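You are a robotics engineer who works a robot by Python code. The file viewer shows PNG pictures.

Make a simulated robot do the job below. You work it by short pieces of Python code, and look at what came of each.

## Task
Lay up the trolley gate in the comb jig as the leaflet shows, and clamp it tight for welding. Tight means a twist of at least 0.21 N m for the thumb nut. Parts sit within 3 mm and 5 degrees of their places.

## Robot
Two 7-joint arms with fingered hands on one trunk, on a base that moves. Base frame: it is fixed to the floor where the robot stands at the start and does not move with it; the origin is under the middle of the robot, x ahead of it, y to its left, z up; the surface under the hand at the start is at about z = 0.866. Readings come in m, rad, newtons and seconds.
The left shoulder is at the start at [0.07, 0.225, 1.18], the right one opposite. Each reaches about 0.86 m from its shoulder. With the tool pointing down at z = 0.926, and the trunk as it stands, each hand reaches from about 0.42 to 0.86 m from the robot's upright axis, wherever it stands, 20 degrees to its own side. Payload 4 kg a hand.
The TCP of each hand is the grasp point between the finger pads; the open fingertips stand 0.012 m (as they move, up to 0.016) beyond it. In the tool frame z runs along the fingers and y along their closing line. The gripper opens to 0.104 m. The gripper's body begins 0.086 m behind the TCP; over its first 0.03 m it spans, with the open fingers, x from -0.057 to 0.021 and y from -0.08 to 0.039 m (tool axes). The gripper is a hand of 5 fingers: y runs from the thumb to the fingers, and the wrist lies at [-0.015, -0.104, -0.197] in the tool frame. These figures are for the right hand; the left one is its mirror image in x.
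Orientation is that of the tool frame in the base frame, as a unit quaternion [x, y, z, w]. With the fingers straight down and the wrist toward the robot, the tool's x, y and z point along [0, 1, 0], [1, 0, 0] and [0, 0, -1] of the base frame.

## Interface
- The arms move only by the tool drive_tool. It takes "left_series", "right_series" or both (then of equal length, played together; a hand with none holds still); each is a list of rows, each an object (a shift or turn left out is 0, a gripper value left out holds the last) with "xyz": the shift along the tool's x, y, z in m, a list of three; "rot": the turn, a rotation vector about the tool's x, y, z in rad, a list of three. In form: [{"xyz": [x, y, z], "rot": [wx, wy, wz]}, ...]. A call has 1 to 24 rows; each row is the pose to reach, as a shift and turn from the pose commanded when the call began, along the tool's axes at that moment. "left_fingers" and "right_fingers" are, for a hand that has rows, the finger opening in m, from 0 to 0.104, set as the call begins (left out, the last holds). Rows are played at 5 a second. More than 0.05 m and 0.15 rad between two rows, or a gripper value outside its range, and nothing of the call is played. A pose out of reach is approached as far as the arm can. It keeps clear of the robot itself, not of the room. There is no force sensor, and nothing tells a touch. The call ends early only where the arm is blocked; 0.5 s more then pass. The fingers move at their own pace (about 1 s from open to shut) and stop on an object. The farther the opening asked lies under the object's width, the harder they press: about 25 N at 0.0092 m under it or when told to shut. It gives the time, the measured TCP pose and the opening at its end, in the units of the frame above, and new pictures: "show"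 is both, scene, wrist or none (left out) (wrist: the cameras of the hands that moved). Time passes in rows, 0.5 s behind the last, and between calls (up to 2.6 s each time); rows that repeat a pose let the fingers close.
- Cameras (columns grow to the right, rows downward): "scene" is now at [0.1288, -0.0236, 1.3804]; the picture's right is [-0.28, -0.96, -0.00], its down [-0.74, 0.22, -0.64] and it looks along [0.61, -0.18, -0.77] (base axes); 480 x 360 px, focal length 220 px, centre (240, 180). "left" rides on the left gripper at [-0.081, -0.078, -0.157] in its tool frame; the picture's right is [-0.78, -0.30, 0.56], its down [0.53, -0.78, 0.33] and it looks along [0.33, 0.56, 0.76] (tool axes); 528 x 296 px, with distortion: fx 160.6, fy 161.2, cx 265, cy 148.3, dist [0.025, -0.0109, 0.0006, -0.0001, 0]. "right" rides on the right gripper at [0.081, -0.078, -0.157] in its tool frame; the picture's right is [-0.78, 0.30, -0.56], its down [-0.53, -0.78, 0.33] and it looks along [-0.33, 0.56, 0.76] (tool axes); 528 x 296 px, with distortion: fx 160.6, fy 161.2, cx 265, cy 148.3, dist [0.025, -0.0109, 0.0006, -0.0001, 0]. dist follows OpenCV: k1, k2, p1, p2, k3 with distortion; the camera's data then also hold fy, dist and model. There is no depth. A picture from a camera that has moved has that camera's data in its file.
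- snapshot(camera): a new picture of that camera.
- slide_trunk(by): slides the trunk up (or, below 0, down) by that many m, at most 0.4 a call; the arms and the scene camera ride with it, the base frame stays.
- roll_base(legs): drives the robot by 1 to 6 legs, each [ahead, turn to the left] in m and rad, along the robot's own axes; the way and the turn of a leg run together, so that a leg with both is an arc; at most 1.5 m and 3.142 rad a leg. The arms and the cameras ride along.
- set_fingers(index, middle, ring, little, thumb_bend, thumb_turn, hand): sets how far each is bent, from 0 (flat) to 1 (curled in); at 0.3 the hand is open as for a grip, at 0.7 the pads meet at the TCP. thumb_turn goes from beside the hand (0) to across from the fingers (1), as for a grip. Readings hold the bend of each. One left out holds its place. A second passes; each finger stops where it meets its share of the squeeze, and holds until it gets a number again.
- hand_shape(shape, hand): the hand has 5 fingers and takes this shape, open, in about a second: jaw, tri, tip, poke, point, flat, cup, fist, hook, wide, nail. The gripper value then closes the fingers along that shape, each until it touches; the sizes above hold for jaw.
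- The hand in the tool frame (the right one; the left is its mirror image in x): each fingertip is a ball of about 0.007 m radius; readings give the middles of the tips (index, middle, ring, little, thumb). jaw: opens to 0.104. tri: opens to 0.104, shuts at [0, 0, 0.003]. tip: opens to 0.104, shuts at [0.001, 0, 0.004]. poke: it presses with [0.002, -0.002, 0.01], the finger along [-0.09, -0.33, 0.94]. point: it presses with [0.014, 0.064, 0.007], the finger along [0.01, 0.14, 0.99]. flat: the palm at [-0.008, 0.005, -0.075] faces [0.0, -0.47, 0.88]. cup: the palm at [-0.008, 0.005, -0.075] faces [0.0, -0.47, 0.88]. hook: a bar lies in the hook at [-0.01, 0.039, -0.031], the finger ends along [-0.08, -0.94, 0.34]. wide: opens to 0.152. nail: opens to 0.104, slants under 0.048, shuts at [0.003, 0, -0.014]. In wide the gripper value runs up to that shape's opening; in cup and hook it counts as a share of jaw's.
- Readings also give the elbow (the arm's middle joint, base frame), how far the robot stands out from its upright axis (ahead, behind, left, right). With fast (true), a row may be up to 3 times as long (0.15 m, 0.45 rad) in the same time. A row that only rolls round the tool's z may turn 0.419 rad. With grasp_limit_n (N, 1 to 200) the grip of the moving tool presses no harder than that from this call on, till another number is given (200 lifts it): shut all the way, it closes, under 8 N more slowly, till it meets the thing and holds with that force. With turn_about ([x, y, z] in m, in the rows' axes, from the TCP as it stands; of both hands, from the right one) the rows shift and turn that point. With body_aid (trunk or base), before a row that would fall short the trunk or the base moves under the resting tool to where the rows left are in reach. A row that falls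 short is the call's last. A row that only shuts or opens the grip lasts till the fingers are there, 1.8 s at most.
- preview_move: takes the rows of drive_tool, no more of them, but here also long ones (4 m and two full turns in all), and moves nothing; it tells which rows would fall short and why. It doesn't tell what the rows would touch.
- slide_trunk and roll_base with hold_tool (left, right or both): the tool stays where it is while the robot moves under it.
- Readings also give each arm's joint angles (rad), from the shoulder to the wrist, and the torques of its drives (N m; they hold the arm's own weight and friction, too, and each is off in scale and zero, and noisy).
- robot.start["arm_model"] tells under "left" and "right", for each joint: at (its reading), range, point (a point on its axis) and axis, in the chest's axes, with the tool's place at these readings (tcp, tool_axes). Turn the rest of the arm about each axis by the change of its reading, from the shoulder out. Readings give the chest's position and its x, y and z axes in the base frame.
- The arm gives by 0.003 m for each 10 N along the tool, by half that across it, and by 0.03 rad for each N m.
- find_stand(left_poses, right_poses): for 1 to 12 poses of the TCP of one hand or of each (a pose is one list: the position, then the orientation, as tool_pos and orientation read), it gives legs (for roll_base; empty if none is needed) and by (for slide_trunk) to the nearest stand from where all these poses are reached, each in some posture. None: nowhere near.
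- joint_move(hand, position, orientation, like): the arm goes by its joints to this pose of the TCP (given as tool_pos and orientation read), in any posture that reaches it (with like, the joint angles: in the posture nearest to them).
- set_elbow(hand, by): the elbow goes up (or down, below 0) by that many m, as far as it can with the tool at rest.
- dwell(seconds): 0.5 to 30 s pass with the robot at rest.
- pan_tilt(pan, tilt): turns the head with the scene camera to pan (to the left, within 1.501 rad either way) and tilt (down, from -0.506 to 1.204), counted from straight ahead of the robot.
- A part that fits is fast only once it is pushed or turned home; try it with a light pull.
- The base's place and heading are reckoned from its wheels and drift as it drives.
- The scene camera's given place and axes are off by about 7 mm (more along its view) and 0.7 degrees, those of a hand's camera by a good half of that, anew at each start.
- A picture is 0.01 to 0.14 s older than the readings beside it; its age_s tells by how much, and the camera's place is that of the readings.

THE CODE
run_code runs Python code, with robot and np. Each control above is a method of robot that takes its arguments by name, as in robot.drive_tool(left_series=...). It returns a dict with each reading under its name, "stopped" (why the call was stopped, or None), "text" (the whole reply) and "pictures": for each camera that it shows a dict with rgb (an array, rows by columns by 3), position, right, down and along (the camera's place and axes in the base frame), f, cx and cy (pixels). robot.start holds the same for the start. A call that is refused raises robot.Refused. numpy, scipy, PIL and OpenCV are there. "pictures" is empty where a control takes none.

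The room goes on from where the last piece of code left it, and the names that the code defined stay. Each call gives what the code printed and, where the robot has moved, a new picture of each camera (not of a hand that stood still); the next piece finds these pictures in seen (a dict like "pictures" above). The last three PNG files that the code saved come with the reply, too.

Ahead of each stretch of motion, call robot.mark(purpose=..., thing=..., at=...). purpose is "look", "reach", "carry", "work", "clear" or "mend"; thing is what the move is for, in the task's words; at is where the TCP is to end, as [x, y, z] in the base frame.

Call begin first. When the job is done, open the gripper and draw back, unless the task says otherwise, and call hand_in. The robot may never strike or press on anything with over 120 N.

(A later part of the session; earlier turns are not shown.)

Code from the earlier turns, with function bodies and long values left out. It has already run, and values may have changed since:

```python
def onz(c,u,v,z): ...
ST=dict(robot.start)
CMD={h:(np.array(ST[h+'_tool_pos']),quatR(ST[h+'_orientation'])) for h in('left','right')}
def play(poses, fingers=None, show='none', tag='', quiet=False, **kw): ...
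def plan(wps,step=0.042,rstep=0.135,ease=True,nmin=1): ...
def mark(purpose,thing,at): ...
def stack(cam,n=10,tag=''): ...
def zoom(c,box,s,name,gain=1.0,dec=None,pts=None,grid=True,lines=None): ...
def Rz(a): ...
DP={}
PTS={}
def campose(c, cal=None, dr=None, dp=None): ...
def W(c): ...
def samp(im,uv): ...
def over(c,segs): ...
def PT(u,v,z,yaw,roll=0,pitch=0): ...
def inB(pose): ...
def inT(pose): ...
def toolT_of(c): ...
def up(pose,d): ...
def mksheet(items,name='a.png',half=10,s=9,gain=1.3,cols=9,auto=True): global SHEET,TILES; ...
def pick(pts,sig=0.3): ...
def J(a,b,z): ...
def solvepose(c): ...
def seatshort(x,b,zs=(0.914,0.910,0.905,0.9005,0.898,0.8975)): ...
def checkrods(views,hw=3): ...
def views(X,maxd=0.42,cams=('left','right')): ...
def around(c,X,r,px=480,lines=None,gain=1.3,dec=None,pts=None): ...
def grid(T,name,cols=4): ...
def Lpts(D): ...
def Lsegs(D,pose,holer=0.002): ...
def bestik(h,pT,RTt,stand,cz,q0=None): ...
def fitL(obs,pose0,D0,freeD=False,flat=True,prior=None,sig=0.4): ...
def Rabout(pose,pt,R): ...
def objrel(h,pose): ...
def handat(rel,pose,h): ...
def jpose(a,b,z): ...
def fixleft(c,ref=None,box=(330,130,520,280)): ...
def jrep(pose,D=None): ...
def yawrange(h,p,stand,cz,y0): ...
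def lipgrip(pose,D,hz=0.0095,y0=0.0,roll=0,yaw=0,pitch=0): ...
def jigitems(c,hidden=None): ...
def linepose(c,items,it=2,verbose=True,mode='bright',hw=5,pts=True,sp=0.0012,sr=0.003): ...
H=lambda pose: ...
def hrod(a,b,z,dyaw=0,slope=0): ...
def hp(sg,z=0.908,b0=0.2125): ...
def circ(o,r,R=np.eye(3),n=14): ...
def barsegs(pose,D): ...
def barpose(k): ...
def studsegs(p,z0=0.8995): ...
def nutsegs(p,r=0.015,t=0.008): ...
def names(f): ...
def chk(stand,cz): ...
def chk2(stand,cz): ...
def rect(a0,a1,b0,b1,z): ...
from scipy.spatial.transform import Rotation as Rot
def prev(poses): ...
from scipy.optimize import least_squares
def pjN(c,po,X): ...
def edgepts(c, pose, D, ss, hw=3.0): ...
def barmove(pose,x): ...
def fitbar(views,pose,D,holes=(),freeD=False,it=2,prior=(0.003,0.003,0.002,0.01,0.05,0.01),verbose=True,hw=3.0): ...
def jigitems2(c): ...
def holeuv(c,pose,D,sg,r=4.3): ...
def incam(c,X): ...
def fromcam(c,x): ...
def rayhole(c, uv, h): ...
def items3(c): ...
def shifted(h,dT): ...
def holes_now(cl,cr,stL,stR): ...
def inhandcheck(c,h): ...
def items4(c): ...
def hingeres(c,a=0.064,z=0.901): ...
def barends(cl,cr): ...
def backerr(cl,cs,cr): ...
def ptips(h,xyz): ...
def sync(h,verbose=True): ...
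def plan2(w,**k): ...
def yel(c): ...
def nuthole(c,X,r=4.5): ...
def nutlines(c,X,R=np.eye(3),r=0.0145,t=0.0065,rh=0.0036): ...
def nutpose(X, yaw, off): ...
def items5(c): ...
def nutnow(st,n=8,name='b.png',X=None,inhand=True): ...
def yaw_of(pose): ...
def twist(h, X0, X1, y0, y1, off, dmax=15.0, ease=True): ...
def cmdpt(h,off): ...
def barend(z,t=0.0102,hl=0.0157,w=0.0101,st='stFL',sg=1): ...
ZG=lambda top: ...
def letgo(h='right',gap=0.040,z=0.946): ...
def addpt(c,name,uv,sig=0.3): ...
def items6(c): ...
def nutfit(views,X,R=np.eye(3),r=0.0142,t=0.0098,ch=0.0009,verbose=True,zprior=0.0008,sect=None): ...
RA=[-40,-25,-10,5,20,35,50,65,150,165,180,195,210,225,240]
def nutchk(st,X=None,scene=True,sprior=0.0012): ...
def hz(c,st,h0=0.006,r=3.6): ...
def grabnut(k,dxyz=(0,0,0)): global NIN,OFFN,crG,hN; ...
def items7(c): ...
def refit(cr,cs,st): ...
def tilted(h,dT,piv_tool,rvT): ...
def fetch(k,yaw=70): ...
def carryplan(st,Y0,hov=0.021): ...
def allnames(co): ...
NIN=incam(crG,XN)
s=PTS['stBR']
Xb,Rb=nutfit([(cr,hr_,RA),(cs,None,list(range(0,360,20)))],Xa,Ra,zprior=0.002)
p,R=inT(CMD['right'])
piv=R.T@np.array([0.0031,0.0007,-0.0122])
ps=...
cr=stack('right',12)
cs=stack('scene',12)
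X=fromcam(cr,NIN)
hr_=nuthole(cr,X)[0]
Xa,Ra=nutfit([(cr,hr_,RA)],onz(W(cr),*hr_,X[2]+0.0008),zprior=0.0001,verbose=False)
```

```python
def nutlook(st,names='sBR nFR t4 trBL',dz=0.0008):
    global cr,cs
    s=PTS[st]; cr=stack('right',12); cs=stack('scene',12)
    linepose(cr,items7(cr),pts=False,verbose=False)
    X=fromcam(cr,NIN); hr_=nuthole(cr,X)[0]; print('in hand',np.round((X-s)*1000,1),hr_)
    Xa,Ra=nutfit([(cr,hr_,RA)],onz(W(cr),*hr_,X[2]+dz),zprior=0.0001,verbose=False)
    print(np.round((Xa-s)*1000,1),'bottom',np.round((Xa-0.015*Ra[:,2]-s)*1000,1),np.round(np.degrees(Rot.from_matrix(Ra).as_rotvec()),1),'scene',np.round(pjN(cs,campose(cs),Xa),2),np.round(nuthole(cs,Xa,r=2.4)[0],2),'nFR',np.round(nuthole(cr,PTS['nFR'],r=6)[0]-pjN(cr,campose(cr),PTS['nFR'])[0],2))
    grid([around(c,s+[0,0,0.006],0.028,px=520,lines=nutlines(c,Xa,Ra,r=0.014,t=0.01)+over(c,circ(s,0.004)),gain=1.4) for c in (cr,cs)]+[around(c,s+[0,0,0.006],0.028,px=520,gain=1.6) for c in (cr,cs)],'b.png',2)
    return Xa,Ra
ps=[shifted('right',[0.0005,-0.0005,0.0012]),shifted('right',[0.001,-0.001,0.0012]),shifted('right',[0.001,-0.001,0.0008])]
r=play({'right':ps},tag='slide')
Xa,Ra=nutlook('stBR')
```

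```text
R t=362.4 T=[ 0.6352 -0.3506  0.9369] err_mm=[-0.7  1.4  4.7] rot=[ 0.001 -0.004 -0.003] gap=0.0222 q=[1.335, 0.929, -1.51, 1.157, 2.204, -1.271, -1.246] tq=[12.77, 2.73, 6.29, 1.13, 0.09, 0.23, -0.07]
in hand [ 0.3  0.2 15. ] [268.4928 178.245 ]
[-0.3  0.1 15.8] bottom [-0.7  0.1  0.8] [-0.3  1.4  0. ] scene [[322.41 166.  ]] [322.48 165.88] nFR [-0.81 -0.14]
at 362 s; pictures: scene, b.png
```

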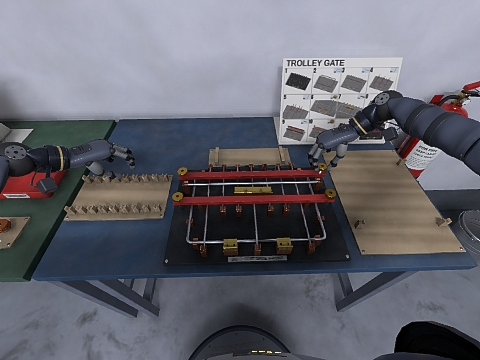

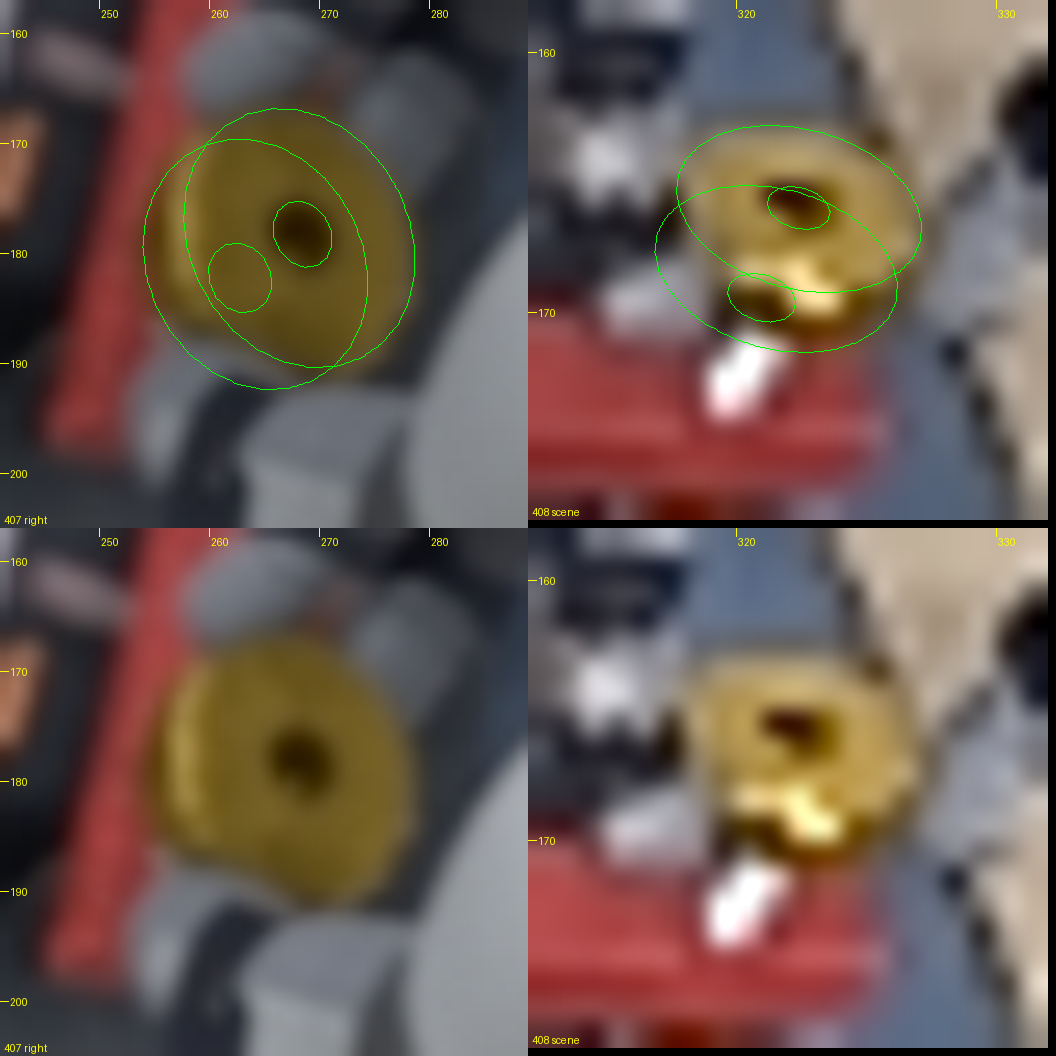

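```python
mark('work','thumb nut',PT(s[0],s[1],0.927,0)[0])
ps=[shifted('right',[0.0002,-0.0001,-0.0015]),shifted('right',[0.0004,-0.0002,-0.003])]
r=play({'right':ps},tag='onBR2')
Xa,Ra=nutlook('stBR')
```

```text
R t=363.2 T=[ 0.6369 -0.3524  0.9292] err_mm=[ 0.6 -0.1 -0. ] rot=[-0.003 -0.004 -0.002] gap=0.0218 q=[1.325, 0.923, -1.51, 1.145, 2.203, -1.267, -1.258] tq=[14.95, 2.59, 7.28, 1.67, 0.77, -0.26, 0.05]
in hand [ 1.9 -0.8  7.9] [268.4923 178.6278]
[ 1.3 -1.2  8.7] bottom [ 1.1 -1.1 -6.3] [0.3 1.  0. ] scene [[322.16 167.22]] [321.98 167.45] nFR [-0.34 -0.21]
at 363 s; pictures: scene, right, b.png
```

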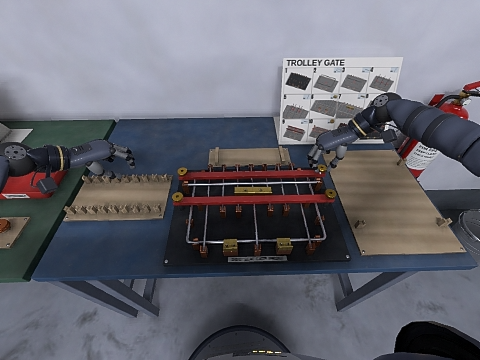

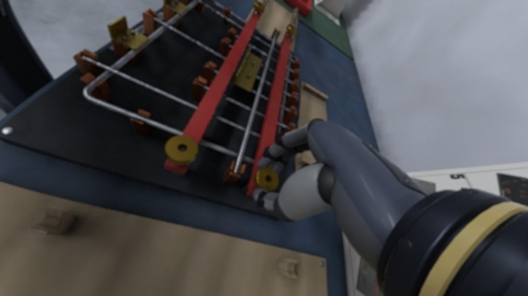

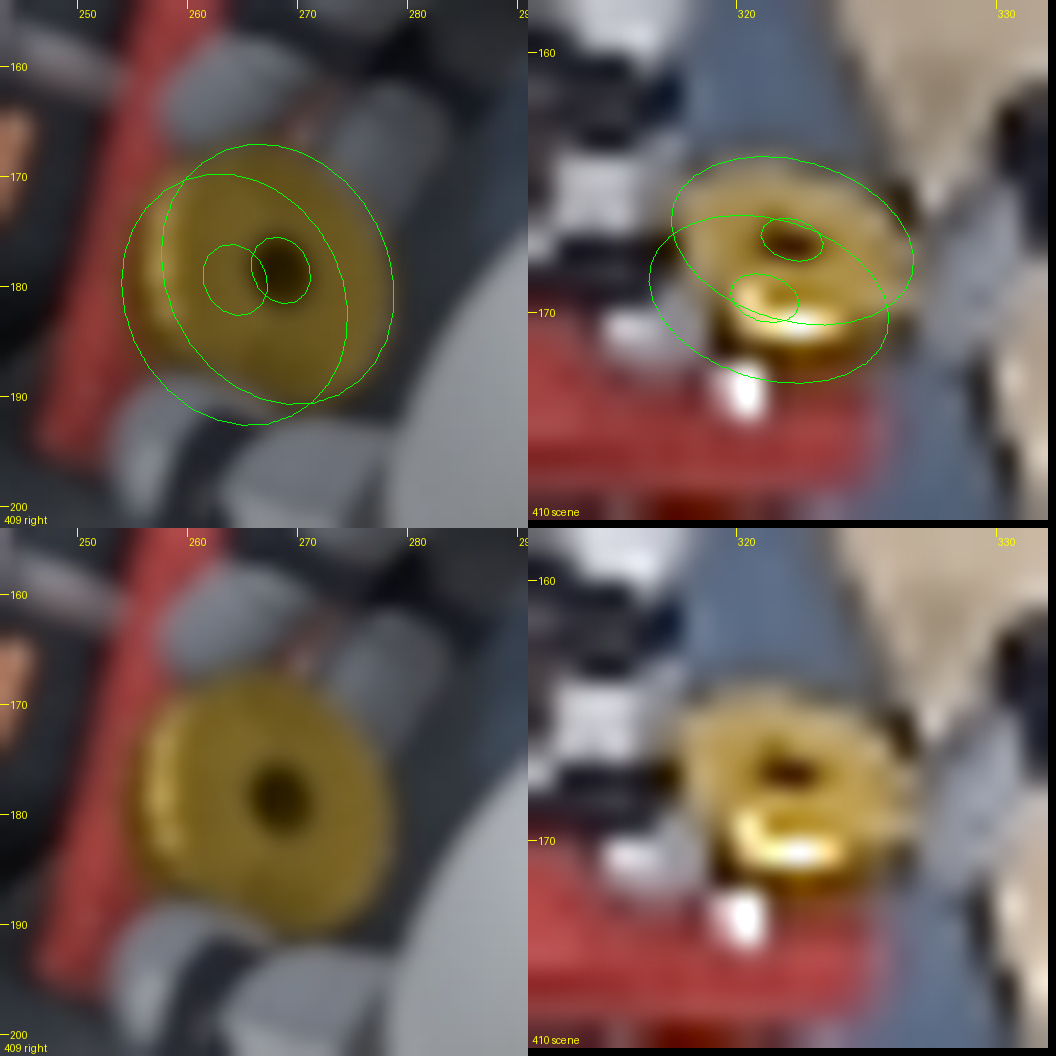

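```python
p,R=inT(CMD['right']); pa,Ra_=toolT_of(cr)
offv=Ra_.T@(Xa-pa); ax=p+R@offv; print('cmd axis offset',np.round((ax-s)*1000,1))
axis=np.r_[s[:2]+0.5*(ax-s)[:2]*0+[0.0003,-0.0003],ax[2]]
corr=axis-ax
rows=[]
def about(p,R,c,deg,dT):
    Q=Rz(deg); return inB((c+Q@(p-c)+dT,Q@R))
rows.append(about(p,R,ax,0,0.5*corr+[0,0,-0.0025])); rows.append(about(p,R,ax,0,corr+[0,0,-0.0045]))
for k in range(1,12): rows.append(about(p,R,ax,-8.0*k+3,corr+[0,0,-0.0045-0.00003*k]))
sL=PTS['stBL']; OFFL=np.array([0.0005,0.0012,0.0])
wl=[PT(0.630,0.16,0.962,-15,-10),nutpose([sL[0],sL[1],0.957],25,OFFL)]
pl_=list(plan({'left':wl},step=0.03,rstep=0.125,nmin=len(rows))['left']); print(len(rows),len(pl_))
while len(rows)<len(pl_): rows.append(rows[-1])
for a,b in zip(pl_,rows): print(np.round(inT(a)[0],4),round(yaw_of(a),1),np.round(inT(b)[0],4),round(yaw_of(b),1))
prev({'left':pl_,'right':rows})
```

```text
cmd axis offset [ 0.7 -1.3  8.3]
13 13
[0.621  0.2277 0.9602] -46.5 [ 0.6361 -0.3517  0.9267] 81.8
[0.6227 0.2145 0.9605] -40.2 [ 0.6359 -0.3512  0.9247] 81.8
[0.6245 0.2013 0.9609] -34.0 [ 0.6358 -0.3511  0.9247] 76.8
[0.6263 0.1881 0.9613] -27.9 [ 0.6356 -0.3508  0.9247] 68.8
[0.628  0.1749 0.9616] -21.8 [ 0.6355 -0.3505  0.9246] 60.8
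[0.6298 0.1616 0.962 ] -15.7 [ 0.6355 -0.3503  0.9246] 52.8
[0.6312 0.1488 0.9613] -9.4 [ 0.6355 -0.35    0.9246] 44.8
[0.6325 0.1359 0.9605] -3.1 [ 0.6355 -0.3497  0.9245] 36.8
[0.6339 0.1231 0.9597] 3.3 [ 0.6355 -0.3494  0.9245] 28.8
[0.6352 0.1102 0.9589] 9.6 [ 0.6357 -0.3491  0.9245] 20.8
[0.6366 0.0974 0.9581] 15.9 [ 0.6358 -0.3489  0.9245] 12.8
[0.638  0.0845 0.9574] 22.2 [ 0.636  -0.3486  0.9244] 4.8
[0.6386 0.0788 0.957 ] 25.0 [ 0.6362 -0.3484  0.9244] -3.2
every row is in reach
left fingertips at the last pose, as now bent (base frame): [[0.667, -0.063, 0.953], [0.664, -0.046, 0.953], [0.632, -0.036, 1.013], [0.627, -0.026, 1.019], [0.622, -0.064, 0.954]]
right fingertips at the last pose, as now bent (base frame): [[0.569, -0.472, 0.924], [0.566, -0.489, 0.92], [0.535, -0.508, 0.986], [0.53, -0.52, 0.989], [0.532, -0.472, 0.921]]
at 363 s; pictures: scene
```

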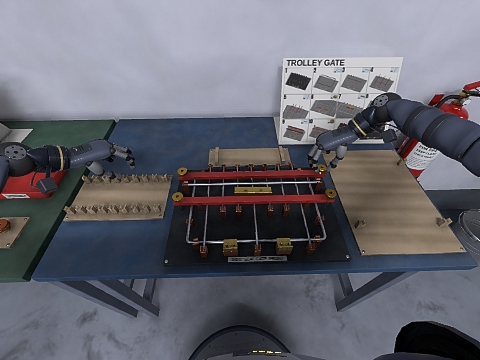

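```python
mark('work','thumb nut',rows[-1][0])
r=play({'left':pl_,'right':rows},{'left':0.042},tag='turnBR1')
print({k:v for k,v in ST.items() if 'allow' in k})
Xa,Ra=nutlook('stBR')
cl=stack('left',8); print(hz(cl,'stBL',r=4.5))
```

```text
L t=366.3 T=[0.6366 0.0807 0.9568] err_mm=[-2.   1.9 -0.2] rot=[ 0.001 -0.003 -0.002] gap=0.0416 q=[1.098, 0.492, -1.183, 1.73, 0.531, -1.674, 1.374] tq=[17.45, 0.74, 5.38, 2.56, -0.36, 0.11, -0.02]
R t=366.3 T=[ 0.637  -0.3497  0.9255] err_mm=[ 0.8 -1.3  1.1] rot=[0.004 0.001 0.001] gap=0.0221 q=[1.414, 1.182, -1.744, 1.89, 0.819, -0.798, 1.23] tq=[10.17, 0.47, 7.05, 2.84, 0.1, 0.32, 0.08]
{"right joints allow a turn about the tool's z of": [2.269, -0.349], "left joints allow a turn about the tool's z of": [3.142, -2.094]}
in hand [ 1.4 -2.1  4.5] [268.7564 178.6935]
[ 0.9 -2.   5.3] bottom [ 1.7 -2.  -9.7] [ 0.1 -3.   0. ] scene [[321.74 168.43]] [321.53 168.8 ] nFR [1.54 1.91]
(np.float64(5.55), np.float64(0.49), np.float64(23.8))
at 366 s; pictures: scene, right, left, b.png
```

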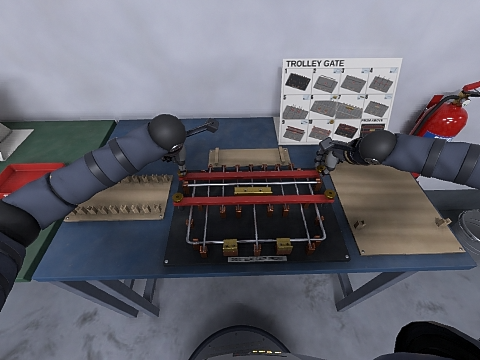

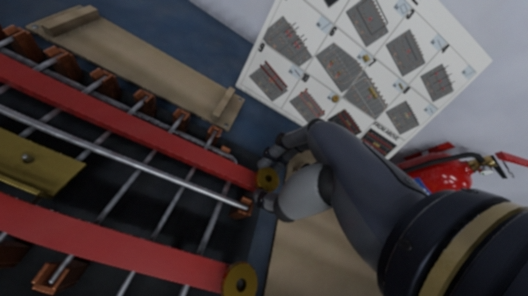

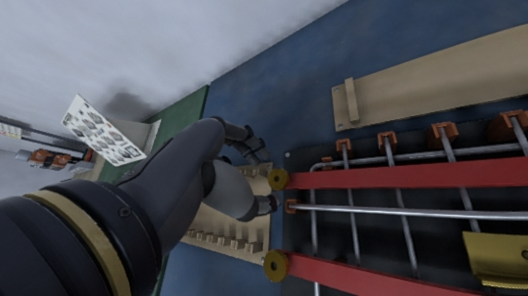

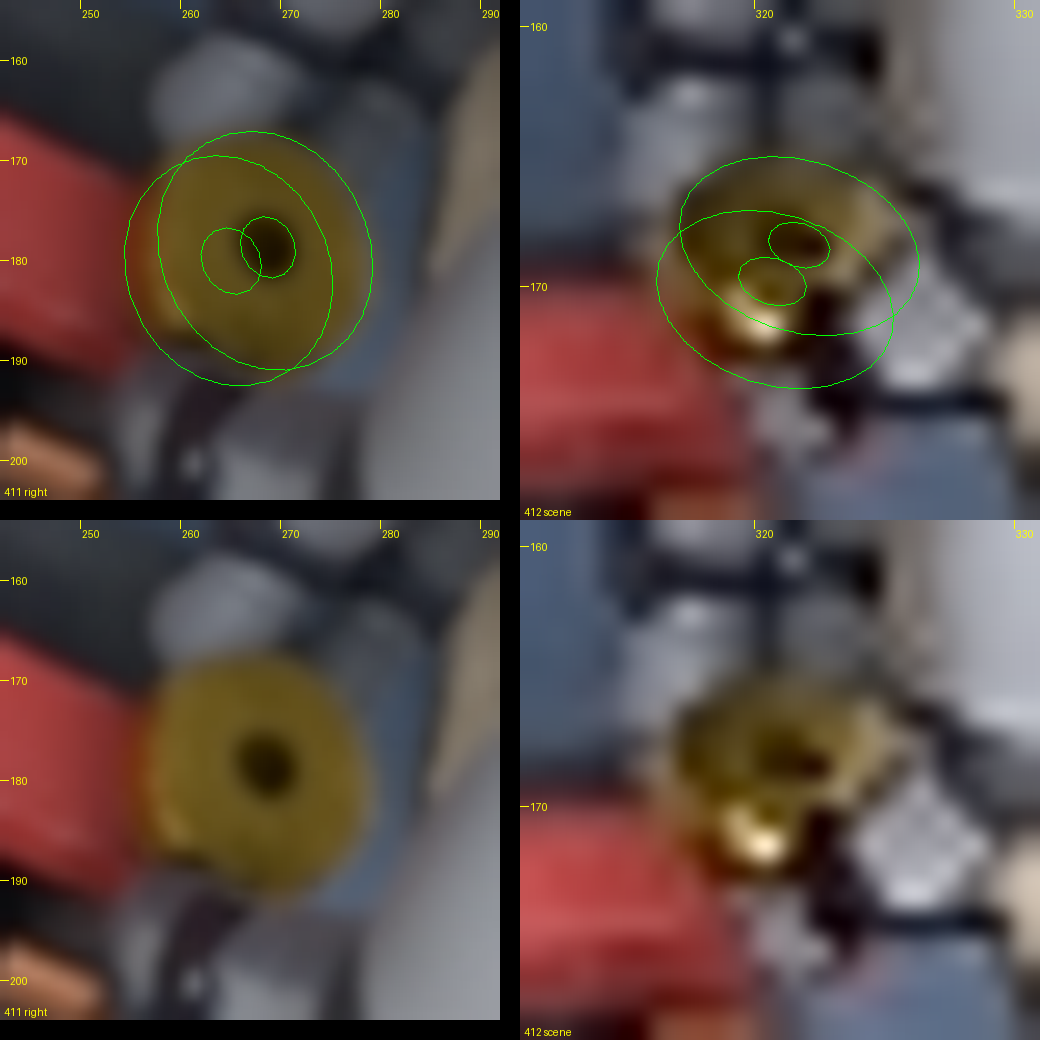

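```python
STUD={'left':'stBL','right':'stBR'}; OF={'left':np.array([0.0005,0.0012,0.0]),'right':np.array([-0.0005,0.0012,0.0])}
YH={'left':70,'right':130}; YL={'left':-130,'right':-70}
HT={'left':0.0058,'right':0.0058}      # nut top above the stud top
DZ={'left':-0.0012,'right':-0.0022}    # TCP command below the nut top
def Xc(h,dh=0): return PTS[STUD[h]]+[0,0,HT[h]+DZ[h]+dh]
def pad(ps):
    n=max(len(v) for v in ps.values()); return {h:list(v)+[v[-1]]*(n-len(v)) for h,v in ps.items()}
# right: level out, then wind back ; left: go down around its nut while winding back
p,R=inT(CMD['right']); y=yaw_of(CMD['right']); lev=nutpose(Xc('right',0.0005),y,OF['right'])
from scipy.spatial.transform import Slerp
def lerp(a,b,f): return (a[0]+(b[0]-a[0])*f,Slerp([0,1],Rot.from_matrix([a[1],b[1]]))(f).as_matrix())
rr_=[up(CMD['right'],0.001),lerp(CMD['right'],lev,0.5),lev]+twist('right',Xc('right',0.0005),Xc('right'),y,YH['right'],OF['right'],dmax=23)
n_=len(rr_); ll_=[]
for k in range(1,n_+1):
    f=k/n_; fz=np.clip((k-0)/(n_-1),0,1); z0=0.957; z1=Xc('left')[2]
    ll_.append(nutpose(np.r_[Xc('left')[:2],z0+(z1-z0)*fz],25+(YH['left']-25)*f,OF['left']))
ps={'left':ll_,'right':rr_}
for a,b in zip(ll_,rr_): print(np.round(inT(a)[0],4),round(yaw_of(a),1),np.round(inT(b)[0],4),round(yaw_of(b),1))
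full={h:ps[h]+twist(h,Xc(h),Xc(h,-0.0007),YH[h],YL[h],OF[h],dmax=22) for h in ps}
print(len(full['left'])); prev(full)
```

```text
[0.6386 0.0787 0.9538] 29.5 [ 0.6362 -0.3484  0.9254] -3.2
[0.6387 0.0786 0.9506] 34.0 [ 0.6361 -0.3488  0.9259] -3.1
[0.6388 0.0786 0.9473] 38.5 [ 0.6361 -0.3491  0.9274] -3.2
[0.6389 0.0785 0.9441] 43.0 [ 0.636  -0.3494  0.9274] 7.9
[0.639  0.0785 0.9409] 47.5 [ 0.636  -0.3499  0.9273] 30.1
[0.6391 0.0785 0.9377] 52.0 [ 0.6361 -0.3503  0.9272] 52.3
[0.6392 0.0784 0.9345] 56.5 [ 0.6365 -0.3507  0.9271] 74.5
[0.6393 0.0784 0.9312] 61.0 [ 0.6369 -0.351   0.927 ] 96.7
[0.6394 0.0784 0.928 ] 65.5 [ 0.6374 -0.351   0.9269] 118.9
[0.6395 0.0784 0.928 ] 70.0 [ 0.6376 -0.3509  0.9269] 130.0
21
every row is in reach
left fingertips at the last pose, as now bent (base frame): [[0.618, -0.067, 0.923], [0.629, -0.082, 0.923], [0.667, -0.073, 0.983], [0.675, -0.08, 0.989], [0.669, -0.04, 0.924]]
right fingertips at the last pose, as now bent (base frame): [[0.563, -0.492, 0.922], [0.545, -0.495, 0.923], [0.526, -0.476, 0.992], [0.514, -0.476, 0.997], [0.548, -0.458, 0.923]]
at 366 s; pictures: scene
```

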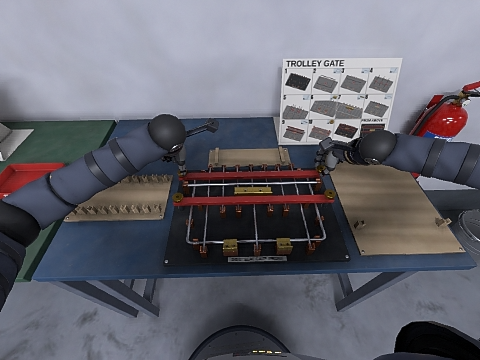

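```python
mark('reach','thumb nut',ps['left'][-1][0])
r=play(ps,{'right':0.040},tag='wind0')
print({k:v for k,v in ST.items() if 'allow' in k})
def pair(n=8,name='b.png',scene=True):
    C={}
    T_=[];T2=[]
    for h in ('left','right'):
        c=stack(h,n); C[h]=c; s=PTS[STUD[h]]; X=s+[0,0,HT[h]]
        uv,a=nuthole(c,X); p,R=toolT_of(c); Xr=onz(W(c),*uv,X[2])
        print(h,'hole',np.round(uv,2),round(a,1),'off axis',np.round((Xr-s)[:2]*1000,1),'in tool',np.round(R.T@(Xr-p)*1000,1),'tips',np.round(np.array(ST[h+'_fingertips'])[[0,1,4]]*1000,1).tolist())
        T_.append(around(c,X-[0,0,0.004],0.03,px=520,gain=1.7))
    if scene:
        c=stack('scene',n); C['scene']=c
        for h in ('left','right'):
            s=PTS[STUD[h]]; T2.append(around(c,s,0.03,px=520,gain=1.3,lines=over(c,circ(s+[0,0,HT[h]],0.004))))
    grid(T_+T2,name,2)
    return C
C=pair()
```

```text
L t=369.1 T=[0.6395 0.0783 0.9269] err_mm=[ 0.  -0.2 -1.1] rot=[ 0.004 -0.002 -0.002] gap=0.0416 q=[1.154, 0.251, -1.267, 1.382, 0.559, -2.014, 2.028] tq=[18.77, -0.15, 4.88, 2.62, -0.22, -0.3, -0.11]
R t=369.1 T=[ 0.6374 -0.3496  0.9275] err_mm=[-0.2  1.3  0.6] rot=[ 0.005  0.004 -0.003] gap=0.041 q=[1.377, 0.695, -1.538, 0.874, 2.1, -1.693, -2.023] tq=[17.96, 2.26, 5.87, 2.29, 0.58, -0.6, 0.14]
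{"right joints allow a turn about the tool's z of": [4.538, -1.047], "left joints allow a turn about the tool's z of": [3.84, -1.396]}
left hole [262.9  176.14] 27.1 off axis [-0.9 -0.9] in tool [ 1.3 -0.  -2.3] tips [[-8.9, 28.5, 4.4], [8.7, 27.7, 4.5], [-0.1, -28.6, 3.1]]
right hole [266.82 178.15] 25.7 off axis [-1.   1.6] in tool [ 0.3  1.7 -0.8] tips [[8.5, 26.7, 4.4], [-8.7, 27.0, 3.3], [0.8, -27.7, 3.1]]
at 369 s; pictures: scene, right, left, b.png
```

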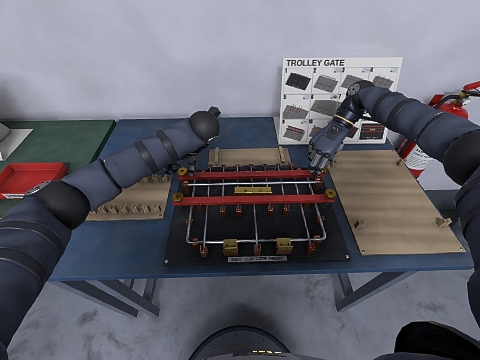

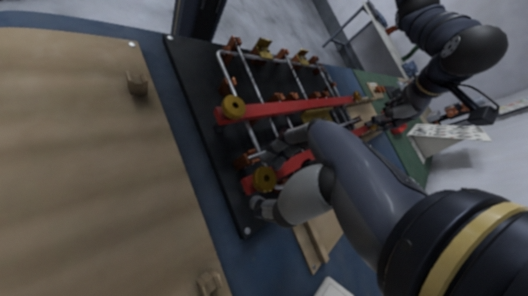

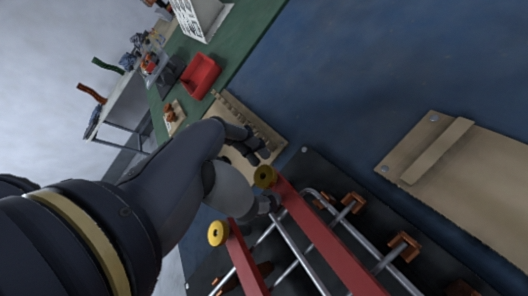

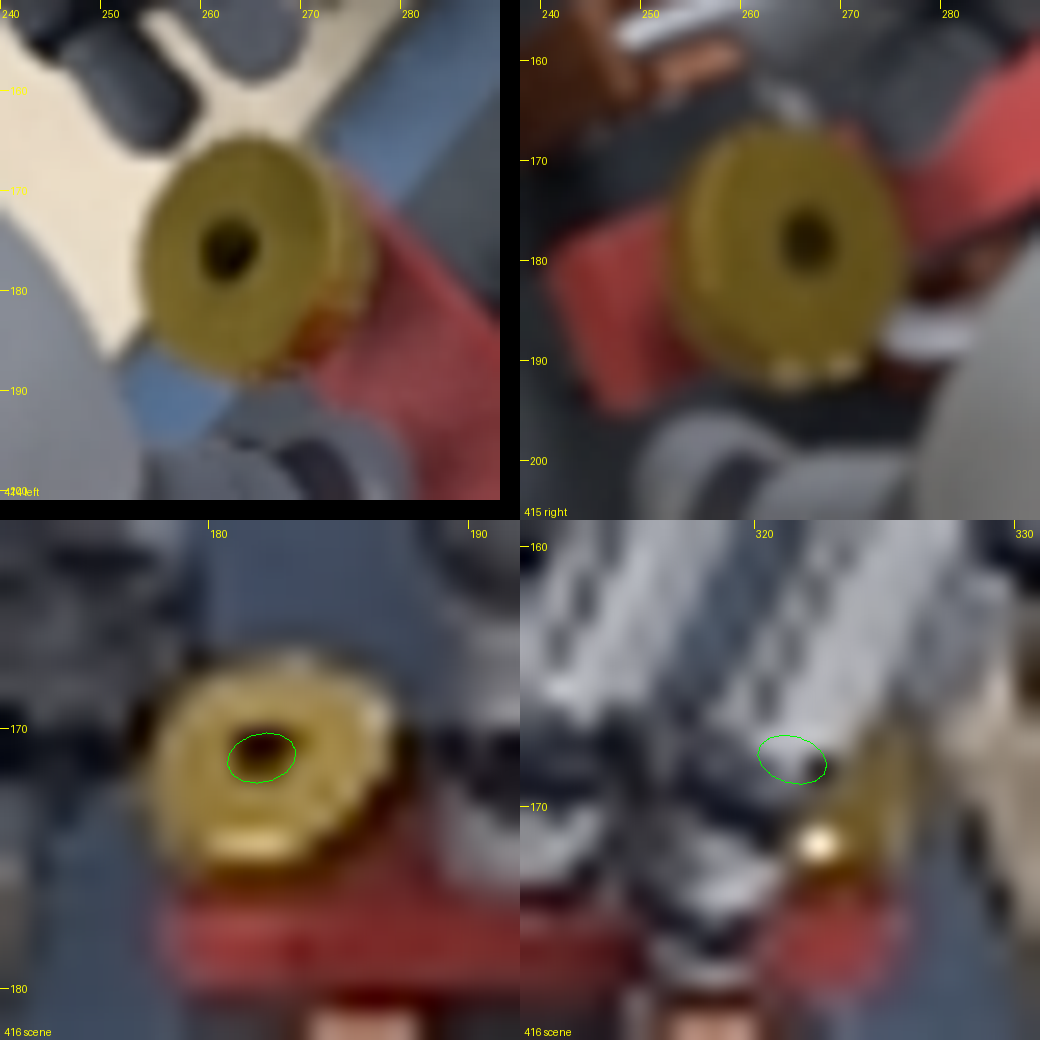

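```python
C0=C
LOG=[]
PITCH=0.00125
def logstate(tag):
    e={'tag':tag,'t':ST['t']}
    for h in ('left','right'):
        R=Rot.from_quat(ST[h+'_orientation']).as_matrix()
        e[h]=dict(q=np.array(ST[h+'_joint angles']),tq=np.array(ST[h+'_joint torques']),dp=np.array(ST[h+'_tool_pos'])-CMD[h][0],dr=Rot.from_matrix(R@CMD[h][1].T).as_rotvec(),tips=np.array(ST[h+'_fingertips'])[[0,1,4]],gap=ST[h+'_finger_gap'])
    LOG.append(e); return e
def stroke(hs=('left','right'),force=15,press=0.0005,deg=None):
    ps={}
    for h in hs:
        y0=YH[h]; y1=YL[h] if deg is None else y0-deg; dz=PITCH*(y0-y1)/360
        ps[h]=[CMD[h],CMD[h]]+twist(h,Xc(h,-press*0.5),Xc(h,-dz-press),y0,y1,OF[h],dmax=22.5); HT[h]-=dz
    ps=pad(ps); mark('work','thumb nut',ps[hs[-1]][-1][0]); t0=ST['t']
    r=play(ps,{h:0.0 for h in hs},tag='stroke',grasp_limit_n=force); print('rows',len(ps[hs[0]]),'took',round(ST['t']-t0,1),r['stopped'])
    return logstate('stroke')
def rewind(hs=('left','right')):
    ps={}
    for h in hs:
        y=yaw_of(CMD[h]); y=y if y<=YH[h]+1 else y-360
        ps[h]=[CMD[h]]+twist(h,cmdpt(h,OF[h]),Xc(h),y,YH[h],OF[h],dmax=23)
    ps=pad(ps); mark('reach','thumb nut',ps[hs[-1]][-1][0]); t0=ST['t']
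    r=play(ps,{h:0.040 for h in hs},tag='rewind'); print('rows',len(ps[hs[0]]),'took',round(ST['t']-t0,1),r['stopped'])
    return logstate('rewind')
e=stroke()
C=pair()
```

```text
L t=373.9 T=[0.6389 0.0804 0.927 ] err_mm=[-0.9 -0.6  0.2] rot=[-0.002 -0.001  0.002] gap=0.0219 q=[1.349, 0.243, -1.405, 0.635, 1.955, -1.709, -1.946] tq=[21.54, 0.98, 3.43, 1.08, 0.7, 0.39, -0.2]
R t=373.9 T=[ 0.6357 -0.3497  0.9269] err_mm=[-1.6 -1.3  1.2] rot=[-0.002 -0.009  0.004] gap=0.0244 q=[1.419, 0.764, -1.682, 1.667, 0.922, -1.765, 2.222] tq=[15.41, -0.33, 7.62, 1.93, -0.66, 0.16, 0.19]
rows 12 took 4.8 None
left hole [262.9  175.56] 27.2 off axis [0.1 0. ] in tool [ 0.8  0.4 -2.8] tips [[-9.4, 16.9, 4.5], [9.0, 17.9, 3.6], [0.7, -19.3, 2.8]]
right hole [267.55 177.78] 25.8 off axis [-1.1 -2.8] in tool [-0.4  2.5 -1. ] tips [[8.6, 18.2, 3.1], [-9.1, 17.9, 2.8], [0.0, -18.1, 2.3]]
at 374 s; pictures: scene, right, left, b.png
```

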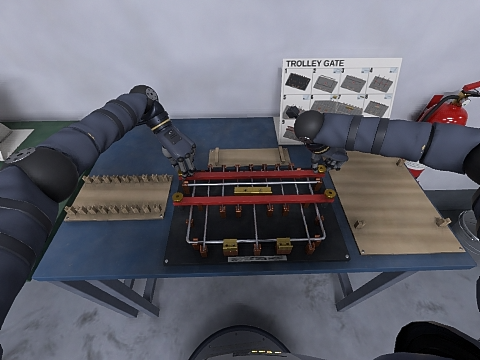

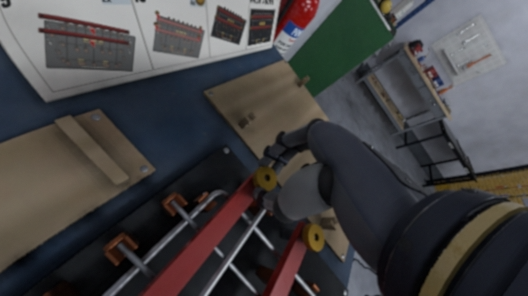

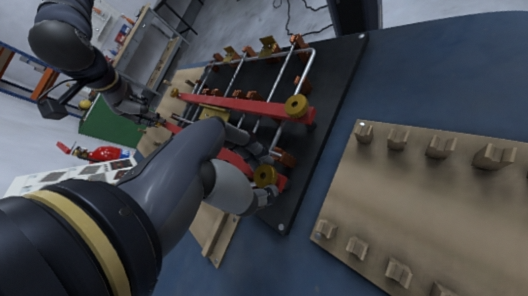

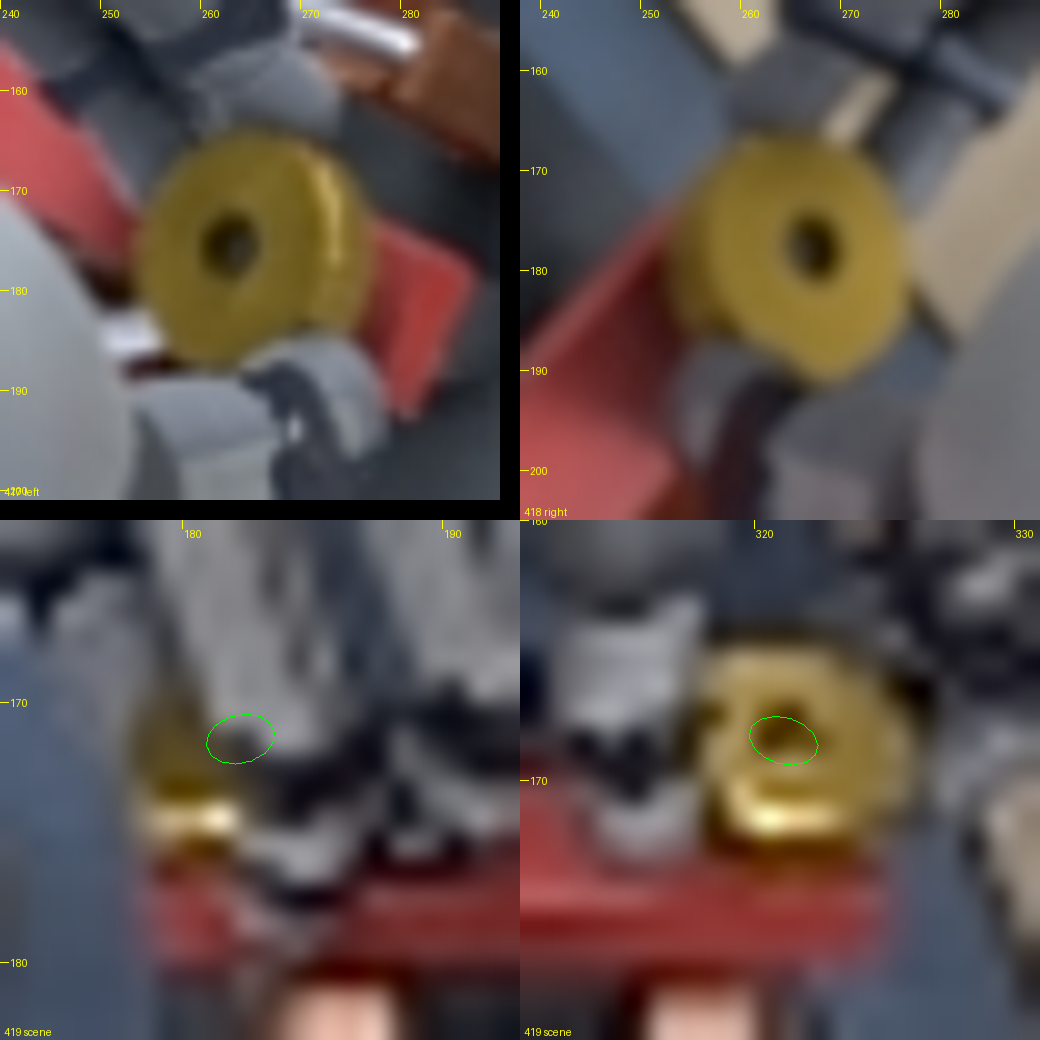

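```python
import cv2
Ce=C
def crop8(c,uv,hw,k=6):
    q=(np.arange(-hw*k,hw*k+1))/k; gx,gy=np.meshgrid(q,q)
    return samp(c['rgb'].astype(float),np.stack([uv[0]+gx,uv[1]+gy],-1)).astype(np.float32)
def match(c,uv,cref,uvr,hw=5,sr=3,k=6):
    T=crop8(cref,uvr,hw,k); I=crop8(c,uv,hw+sr,k); m=cv2.matchTemplate(I,T,cv2.TM_CCOEFF_NORMED); y,x=np.unravel_index(m.argmax(),m.shape)
    dx=dy=0
    if 0<x<m.shape[1]-1: dx=0.5*(m[y,x-1]-m[y,x+1])/(m[y,x-1]-2*m[y,x]+m[y,x+1])
    if 0<y<m.shape[0]-1: dy=0.5*(m[y-1,x]-m[y+1,x])/(m[y-1,x]-2*m[y,x]+m[y+1,x])
    return uv+np.array([x+dx-sr*k,y+dy-sr*k])/k,m.max()
def trackpose(c,cref,pts):
    # pts: list of 3-D points on still things; fixes c against cref
    po,pr=campose(c),campose(cref); O=[]
    for X in pts:
        uv,uvr=pjN(c,po,X)[0],pjN(cref,pr,X)[0]
        if not(8<uv[0]<520 and 8<uv[1]<288): continue
        u2,sc=match(c,uv,cref,uvr)
        if sc>0.85: O.append((X,u2))
    d0=DP.get(c['id'],np.zeros(6)).copy()
    def f(x):
        DP[c['id']]=x; po=campose(c)
        return np.r_[np.concatenate([(pjN(c,po,X)[0]-u)/0.1 for X,u in O]),x[:3]/0.0015,x[3:]/0.004]
    o=least_squares(f,d0,loss='soft_l1',x_scale=0.001); DP[c['id']]=o.x
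    return len(O),float(np.abs(f(o.x)[:-6]).mean()*0.1)
def nutsil(c,st,h0):
    s=PTS[st]; X=s+[0,0,h0]
    Xa,Ra=nutfit([(c,None,list(range(0,360,15)))],X,zprior=0.0001,verbose=False)
    uv=pjN(c,campose(c),Xa-0.005*Ra[:,2])[0]; hs=np.arange(-0.004,0.012,0.00002); P=pjN(c,campose(c),s+np.c_[0*hs,0*hs,hs-0.005]); d=np.linalg.norm(P-uv,axis=1); i=d.argmin()
    return round(hs[i]*1000,2),round(float(d[i]),2)
mksheet([(C0['left'],'sBL brFL nFL rkBR rkFR'),(C0['right'],'sFR sBR nFR trFL trBL nFL'),(Ce['left'],'sBL sFL nFL rkFR brFL'),(Ce['right'],'sBR brFR nFR trBL trFL')],name='a.png')
e=rewind()
C=pair()
```

```text
L t=377.9 T=[0.6396 0.0787 0.9278] err_mm=[0.1 0.3 0.5] rot=[-0.    -0.002 -0.002] gap=0.0403 q=[1.232, 0.274, -1.393, 1.382, 0.691, -1.958, 2.108] tq=[18.37, 0.77, 4.93, 2.29, -0.19, -0.32, -0.12]
R t=377.9 T=[ 0.6387 -0.3523  0.9272] err_mm=[ 1.1 -1.4  1. ] rot=[ 0.006  0.001 -0.003] gap=0.0408 q=[1.388, 0.695, -1.573, 0.871, 2.126, -1.677, -2.035] tq=[17.5, 1.28, 5.91, 2.07, 0.62, -0.37, 0.14]
rows 11 took 4.0 None
left hole [263.51 176.34] 27.7 off axis [-1.1  0.1] in tool [ 1.2 -0.  -1.1] tips [[-9.3, 27.5, 3.4], [9.0, 26.9, 3.8], [0.6, -28.0, 2.5]]
right hole [267.05 178.28] 26.5 off axis [0.4 0.4] in tool [-0.2  1.8 -0.7] tips [[9.5, 25.9, 4.2], [-8.5, 28.1, 4.4], [0.2, -27.0, 2.5]]
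at 378 s; pictures: scene, right, left, a.png, b.png
```

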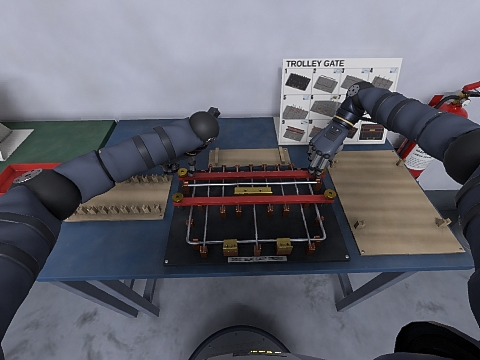

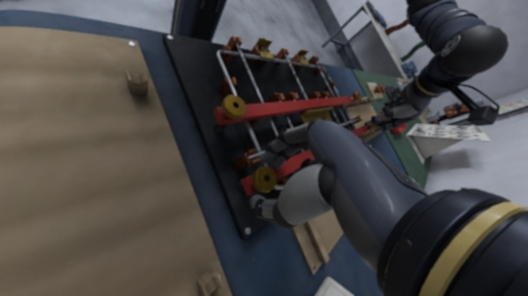

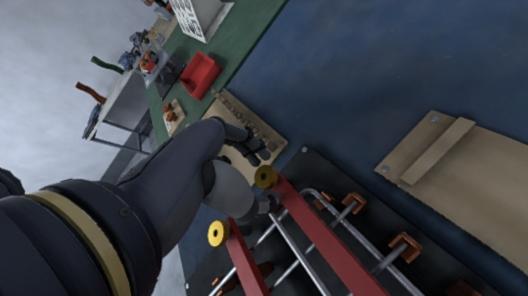

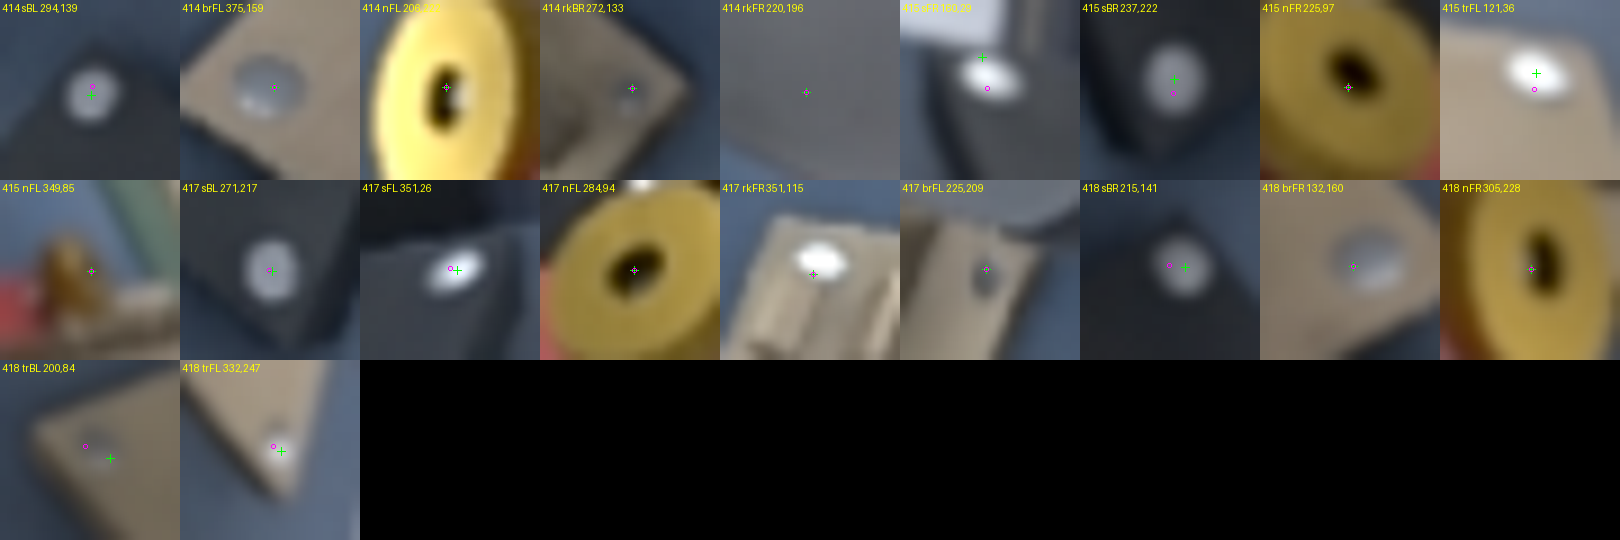

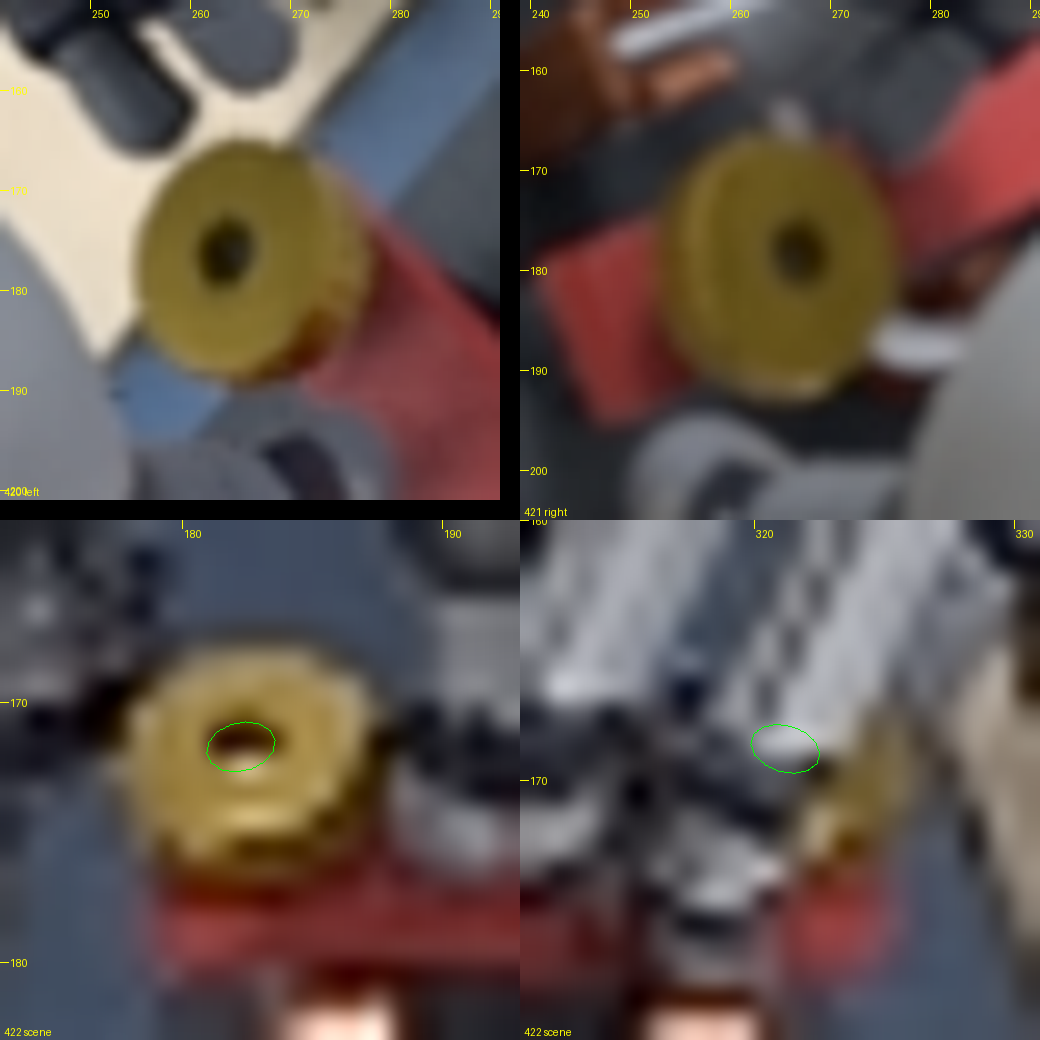

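```python
pick([(92,94),(269,88),(452,98),(629,94),(991,77),(1174,79),(1355,72),(1536,75),(271,270),(456,272),(637,272),(821,261),(985,279),(1185,268),(1368,260),(1545,264),(100,444),(279,443)])
for c in (C0['left'],C0['right'],Ce['left'],Ce['right']): solvepose(c)
LM={'left':[PTS[k] for k in ('sBL','brFL','nFL','rkBR','sFL','rkFR')]+[J(0.064,0.205,0.908),J(0.146,0.135,0.9),J(0.146,0.09,0.9),J(0.126,0.172,0.892)],
    'right':[PTS[k] for k in ('sFR','sBR','nFR','trFL','brFR','trBL')]+[J(0.064,-0.205,0.908),J(-0.146,-0.135,0.9),J(0.146,-0.135,0.9),J(0.146,-0.09,0.9)]}
def heights(C,Cref):
    o={}
    for h in ('left','right'):
        if h not in C: continue
        q=trackpose(C[h],Cref[h],LM[h]) if C is not Cref else None
        o[h]=nutsil(C[h],STUD[h],HT[h]); print(h,q,'height',o[h],'expected',round(HT[h]*1000,2))
    return o
heights(C0,C0); heights(Ce,Ce); heights(C,C0)
zoomim=zoom(Ce['right'],(140,0,285,75),10,'a.png',gain=1.2)
```

```text
414 dp [ 0.3  0.1  0.9 -0.4  0.6 -6. ] res [[-0.2, -0.2], [0.1, 0.1], [-0.2, -0.1], [0.2, 0.1]]
415 dp [ 1.2 -0.7 -0.6 -0.5 -2.1 -0.1] res [[-0.1, -0.2], [0.1, 0.1], [-0.3, 0.1], [0.1, 0.1]]
417 dp [ 0.3 -0.5 -0.3 -0.9  1.9  0. ] res [[0.0, 0.5], [-0.1, -0.2], [0.1, -0.2], [-0.3, 1.7], [0.3, -0.8]]
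418 dp [ 0.9  1.4 -0.7  0.9  0.6  0.7] res [[-0.3, -0.6], [0.3, 0.1], [-0.2, 0.1], [-0.3, -0.0], [0.2, 0.1]]
left None height (np.float64(5.46), 0.0) expected 5.11
right None height (np.float64(5.96), 0.38) expected 5.11
left None height (np.float64(5.1), 0.02) expected 5.11
right None height (np.float64(5.66), 0.09) expected 5.11
left (9, 0.09644863067522004) height (np.float64(4.5), 0.13) expected 5.11
right (9, 0.08887678971279951) height (np.float64(5.36), 0.46) expected 5.11
at 378 s; pictures: a.png
```

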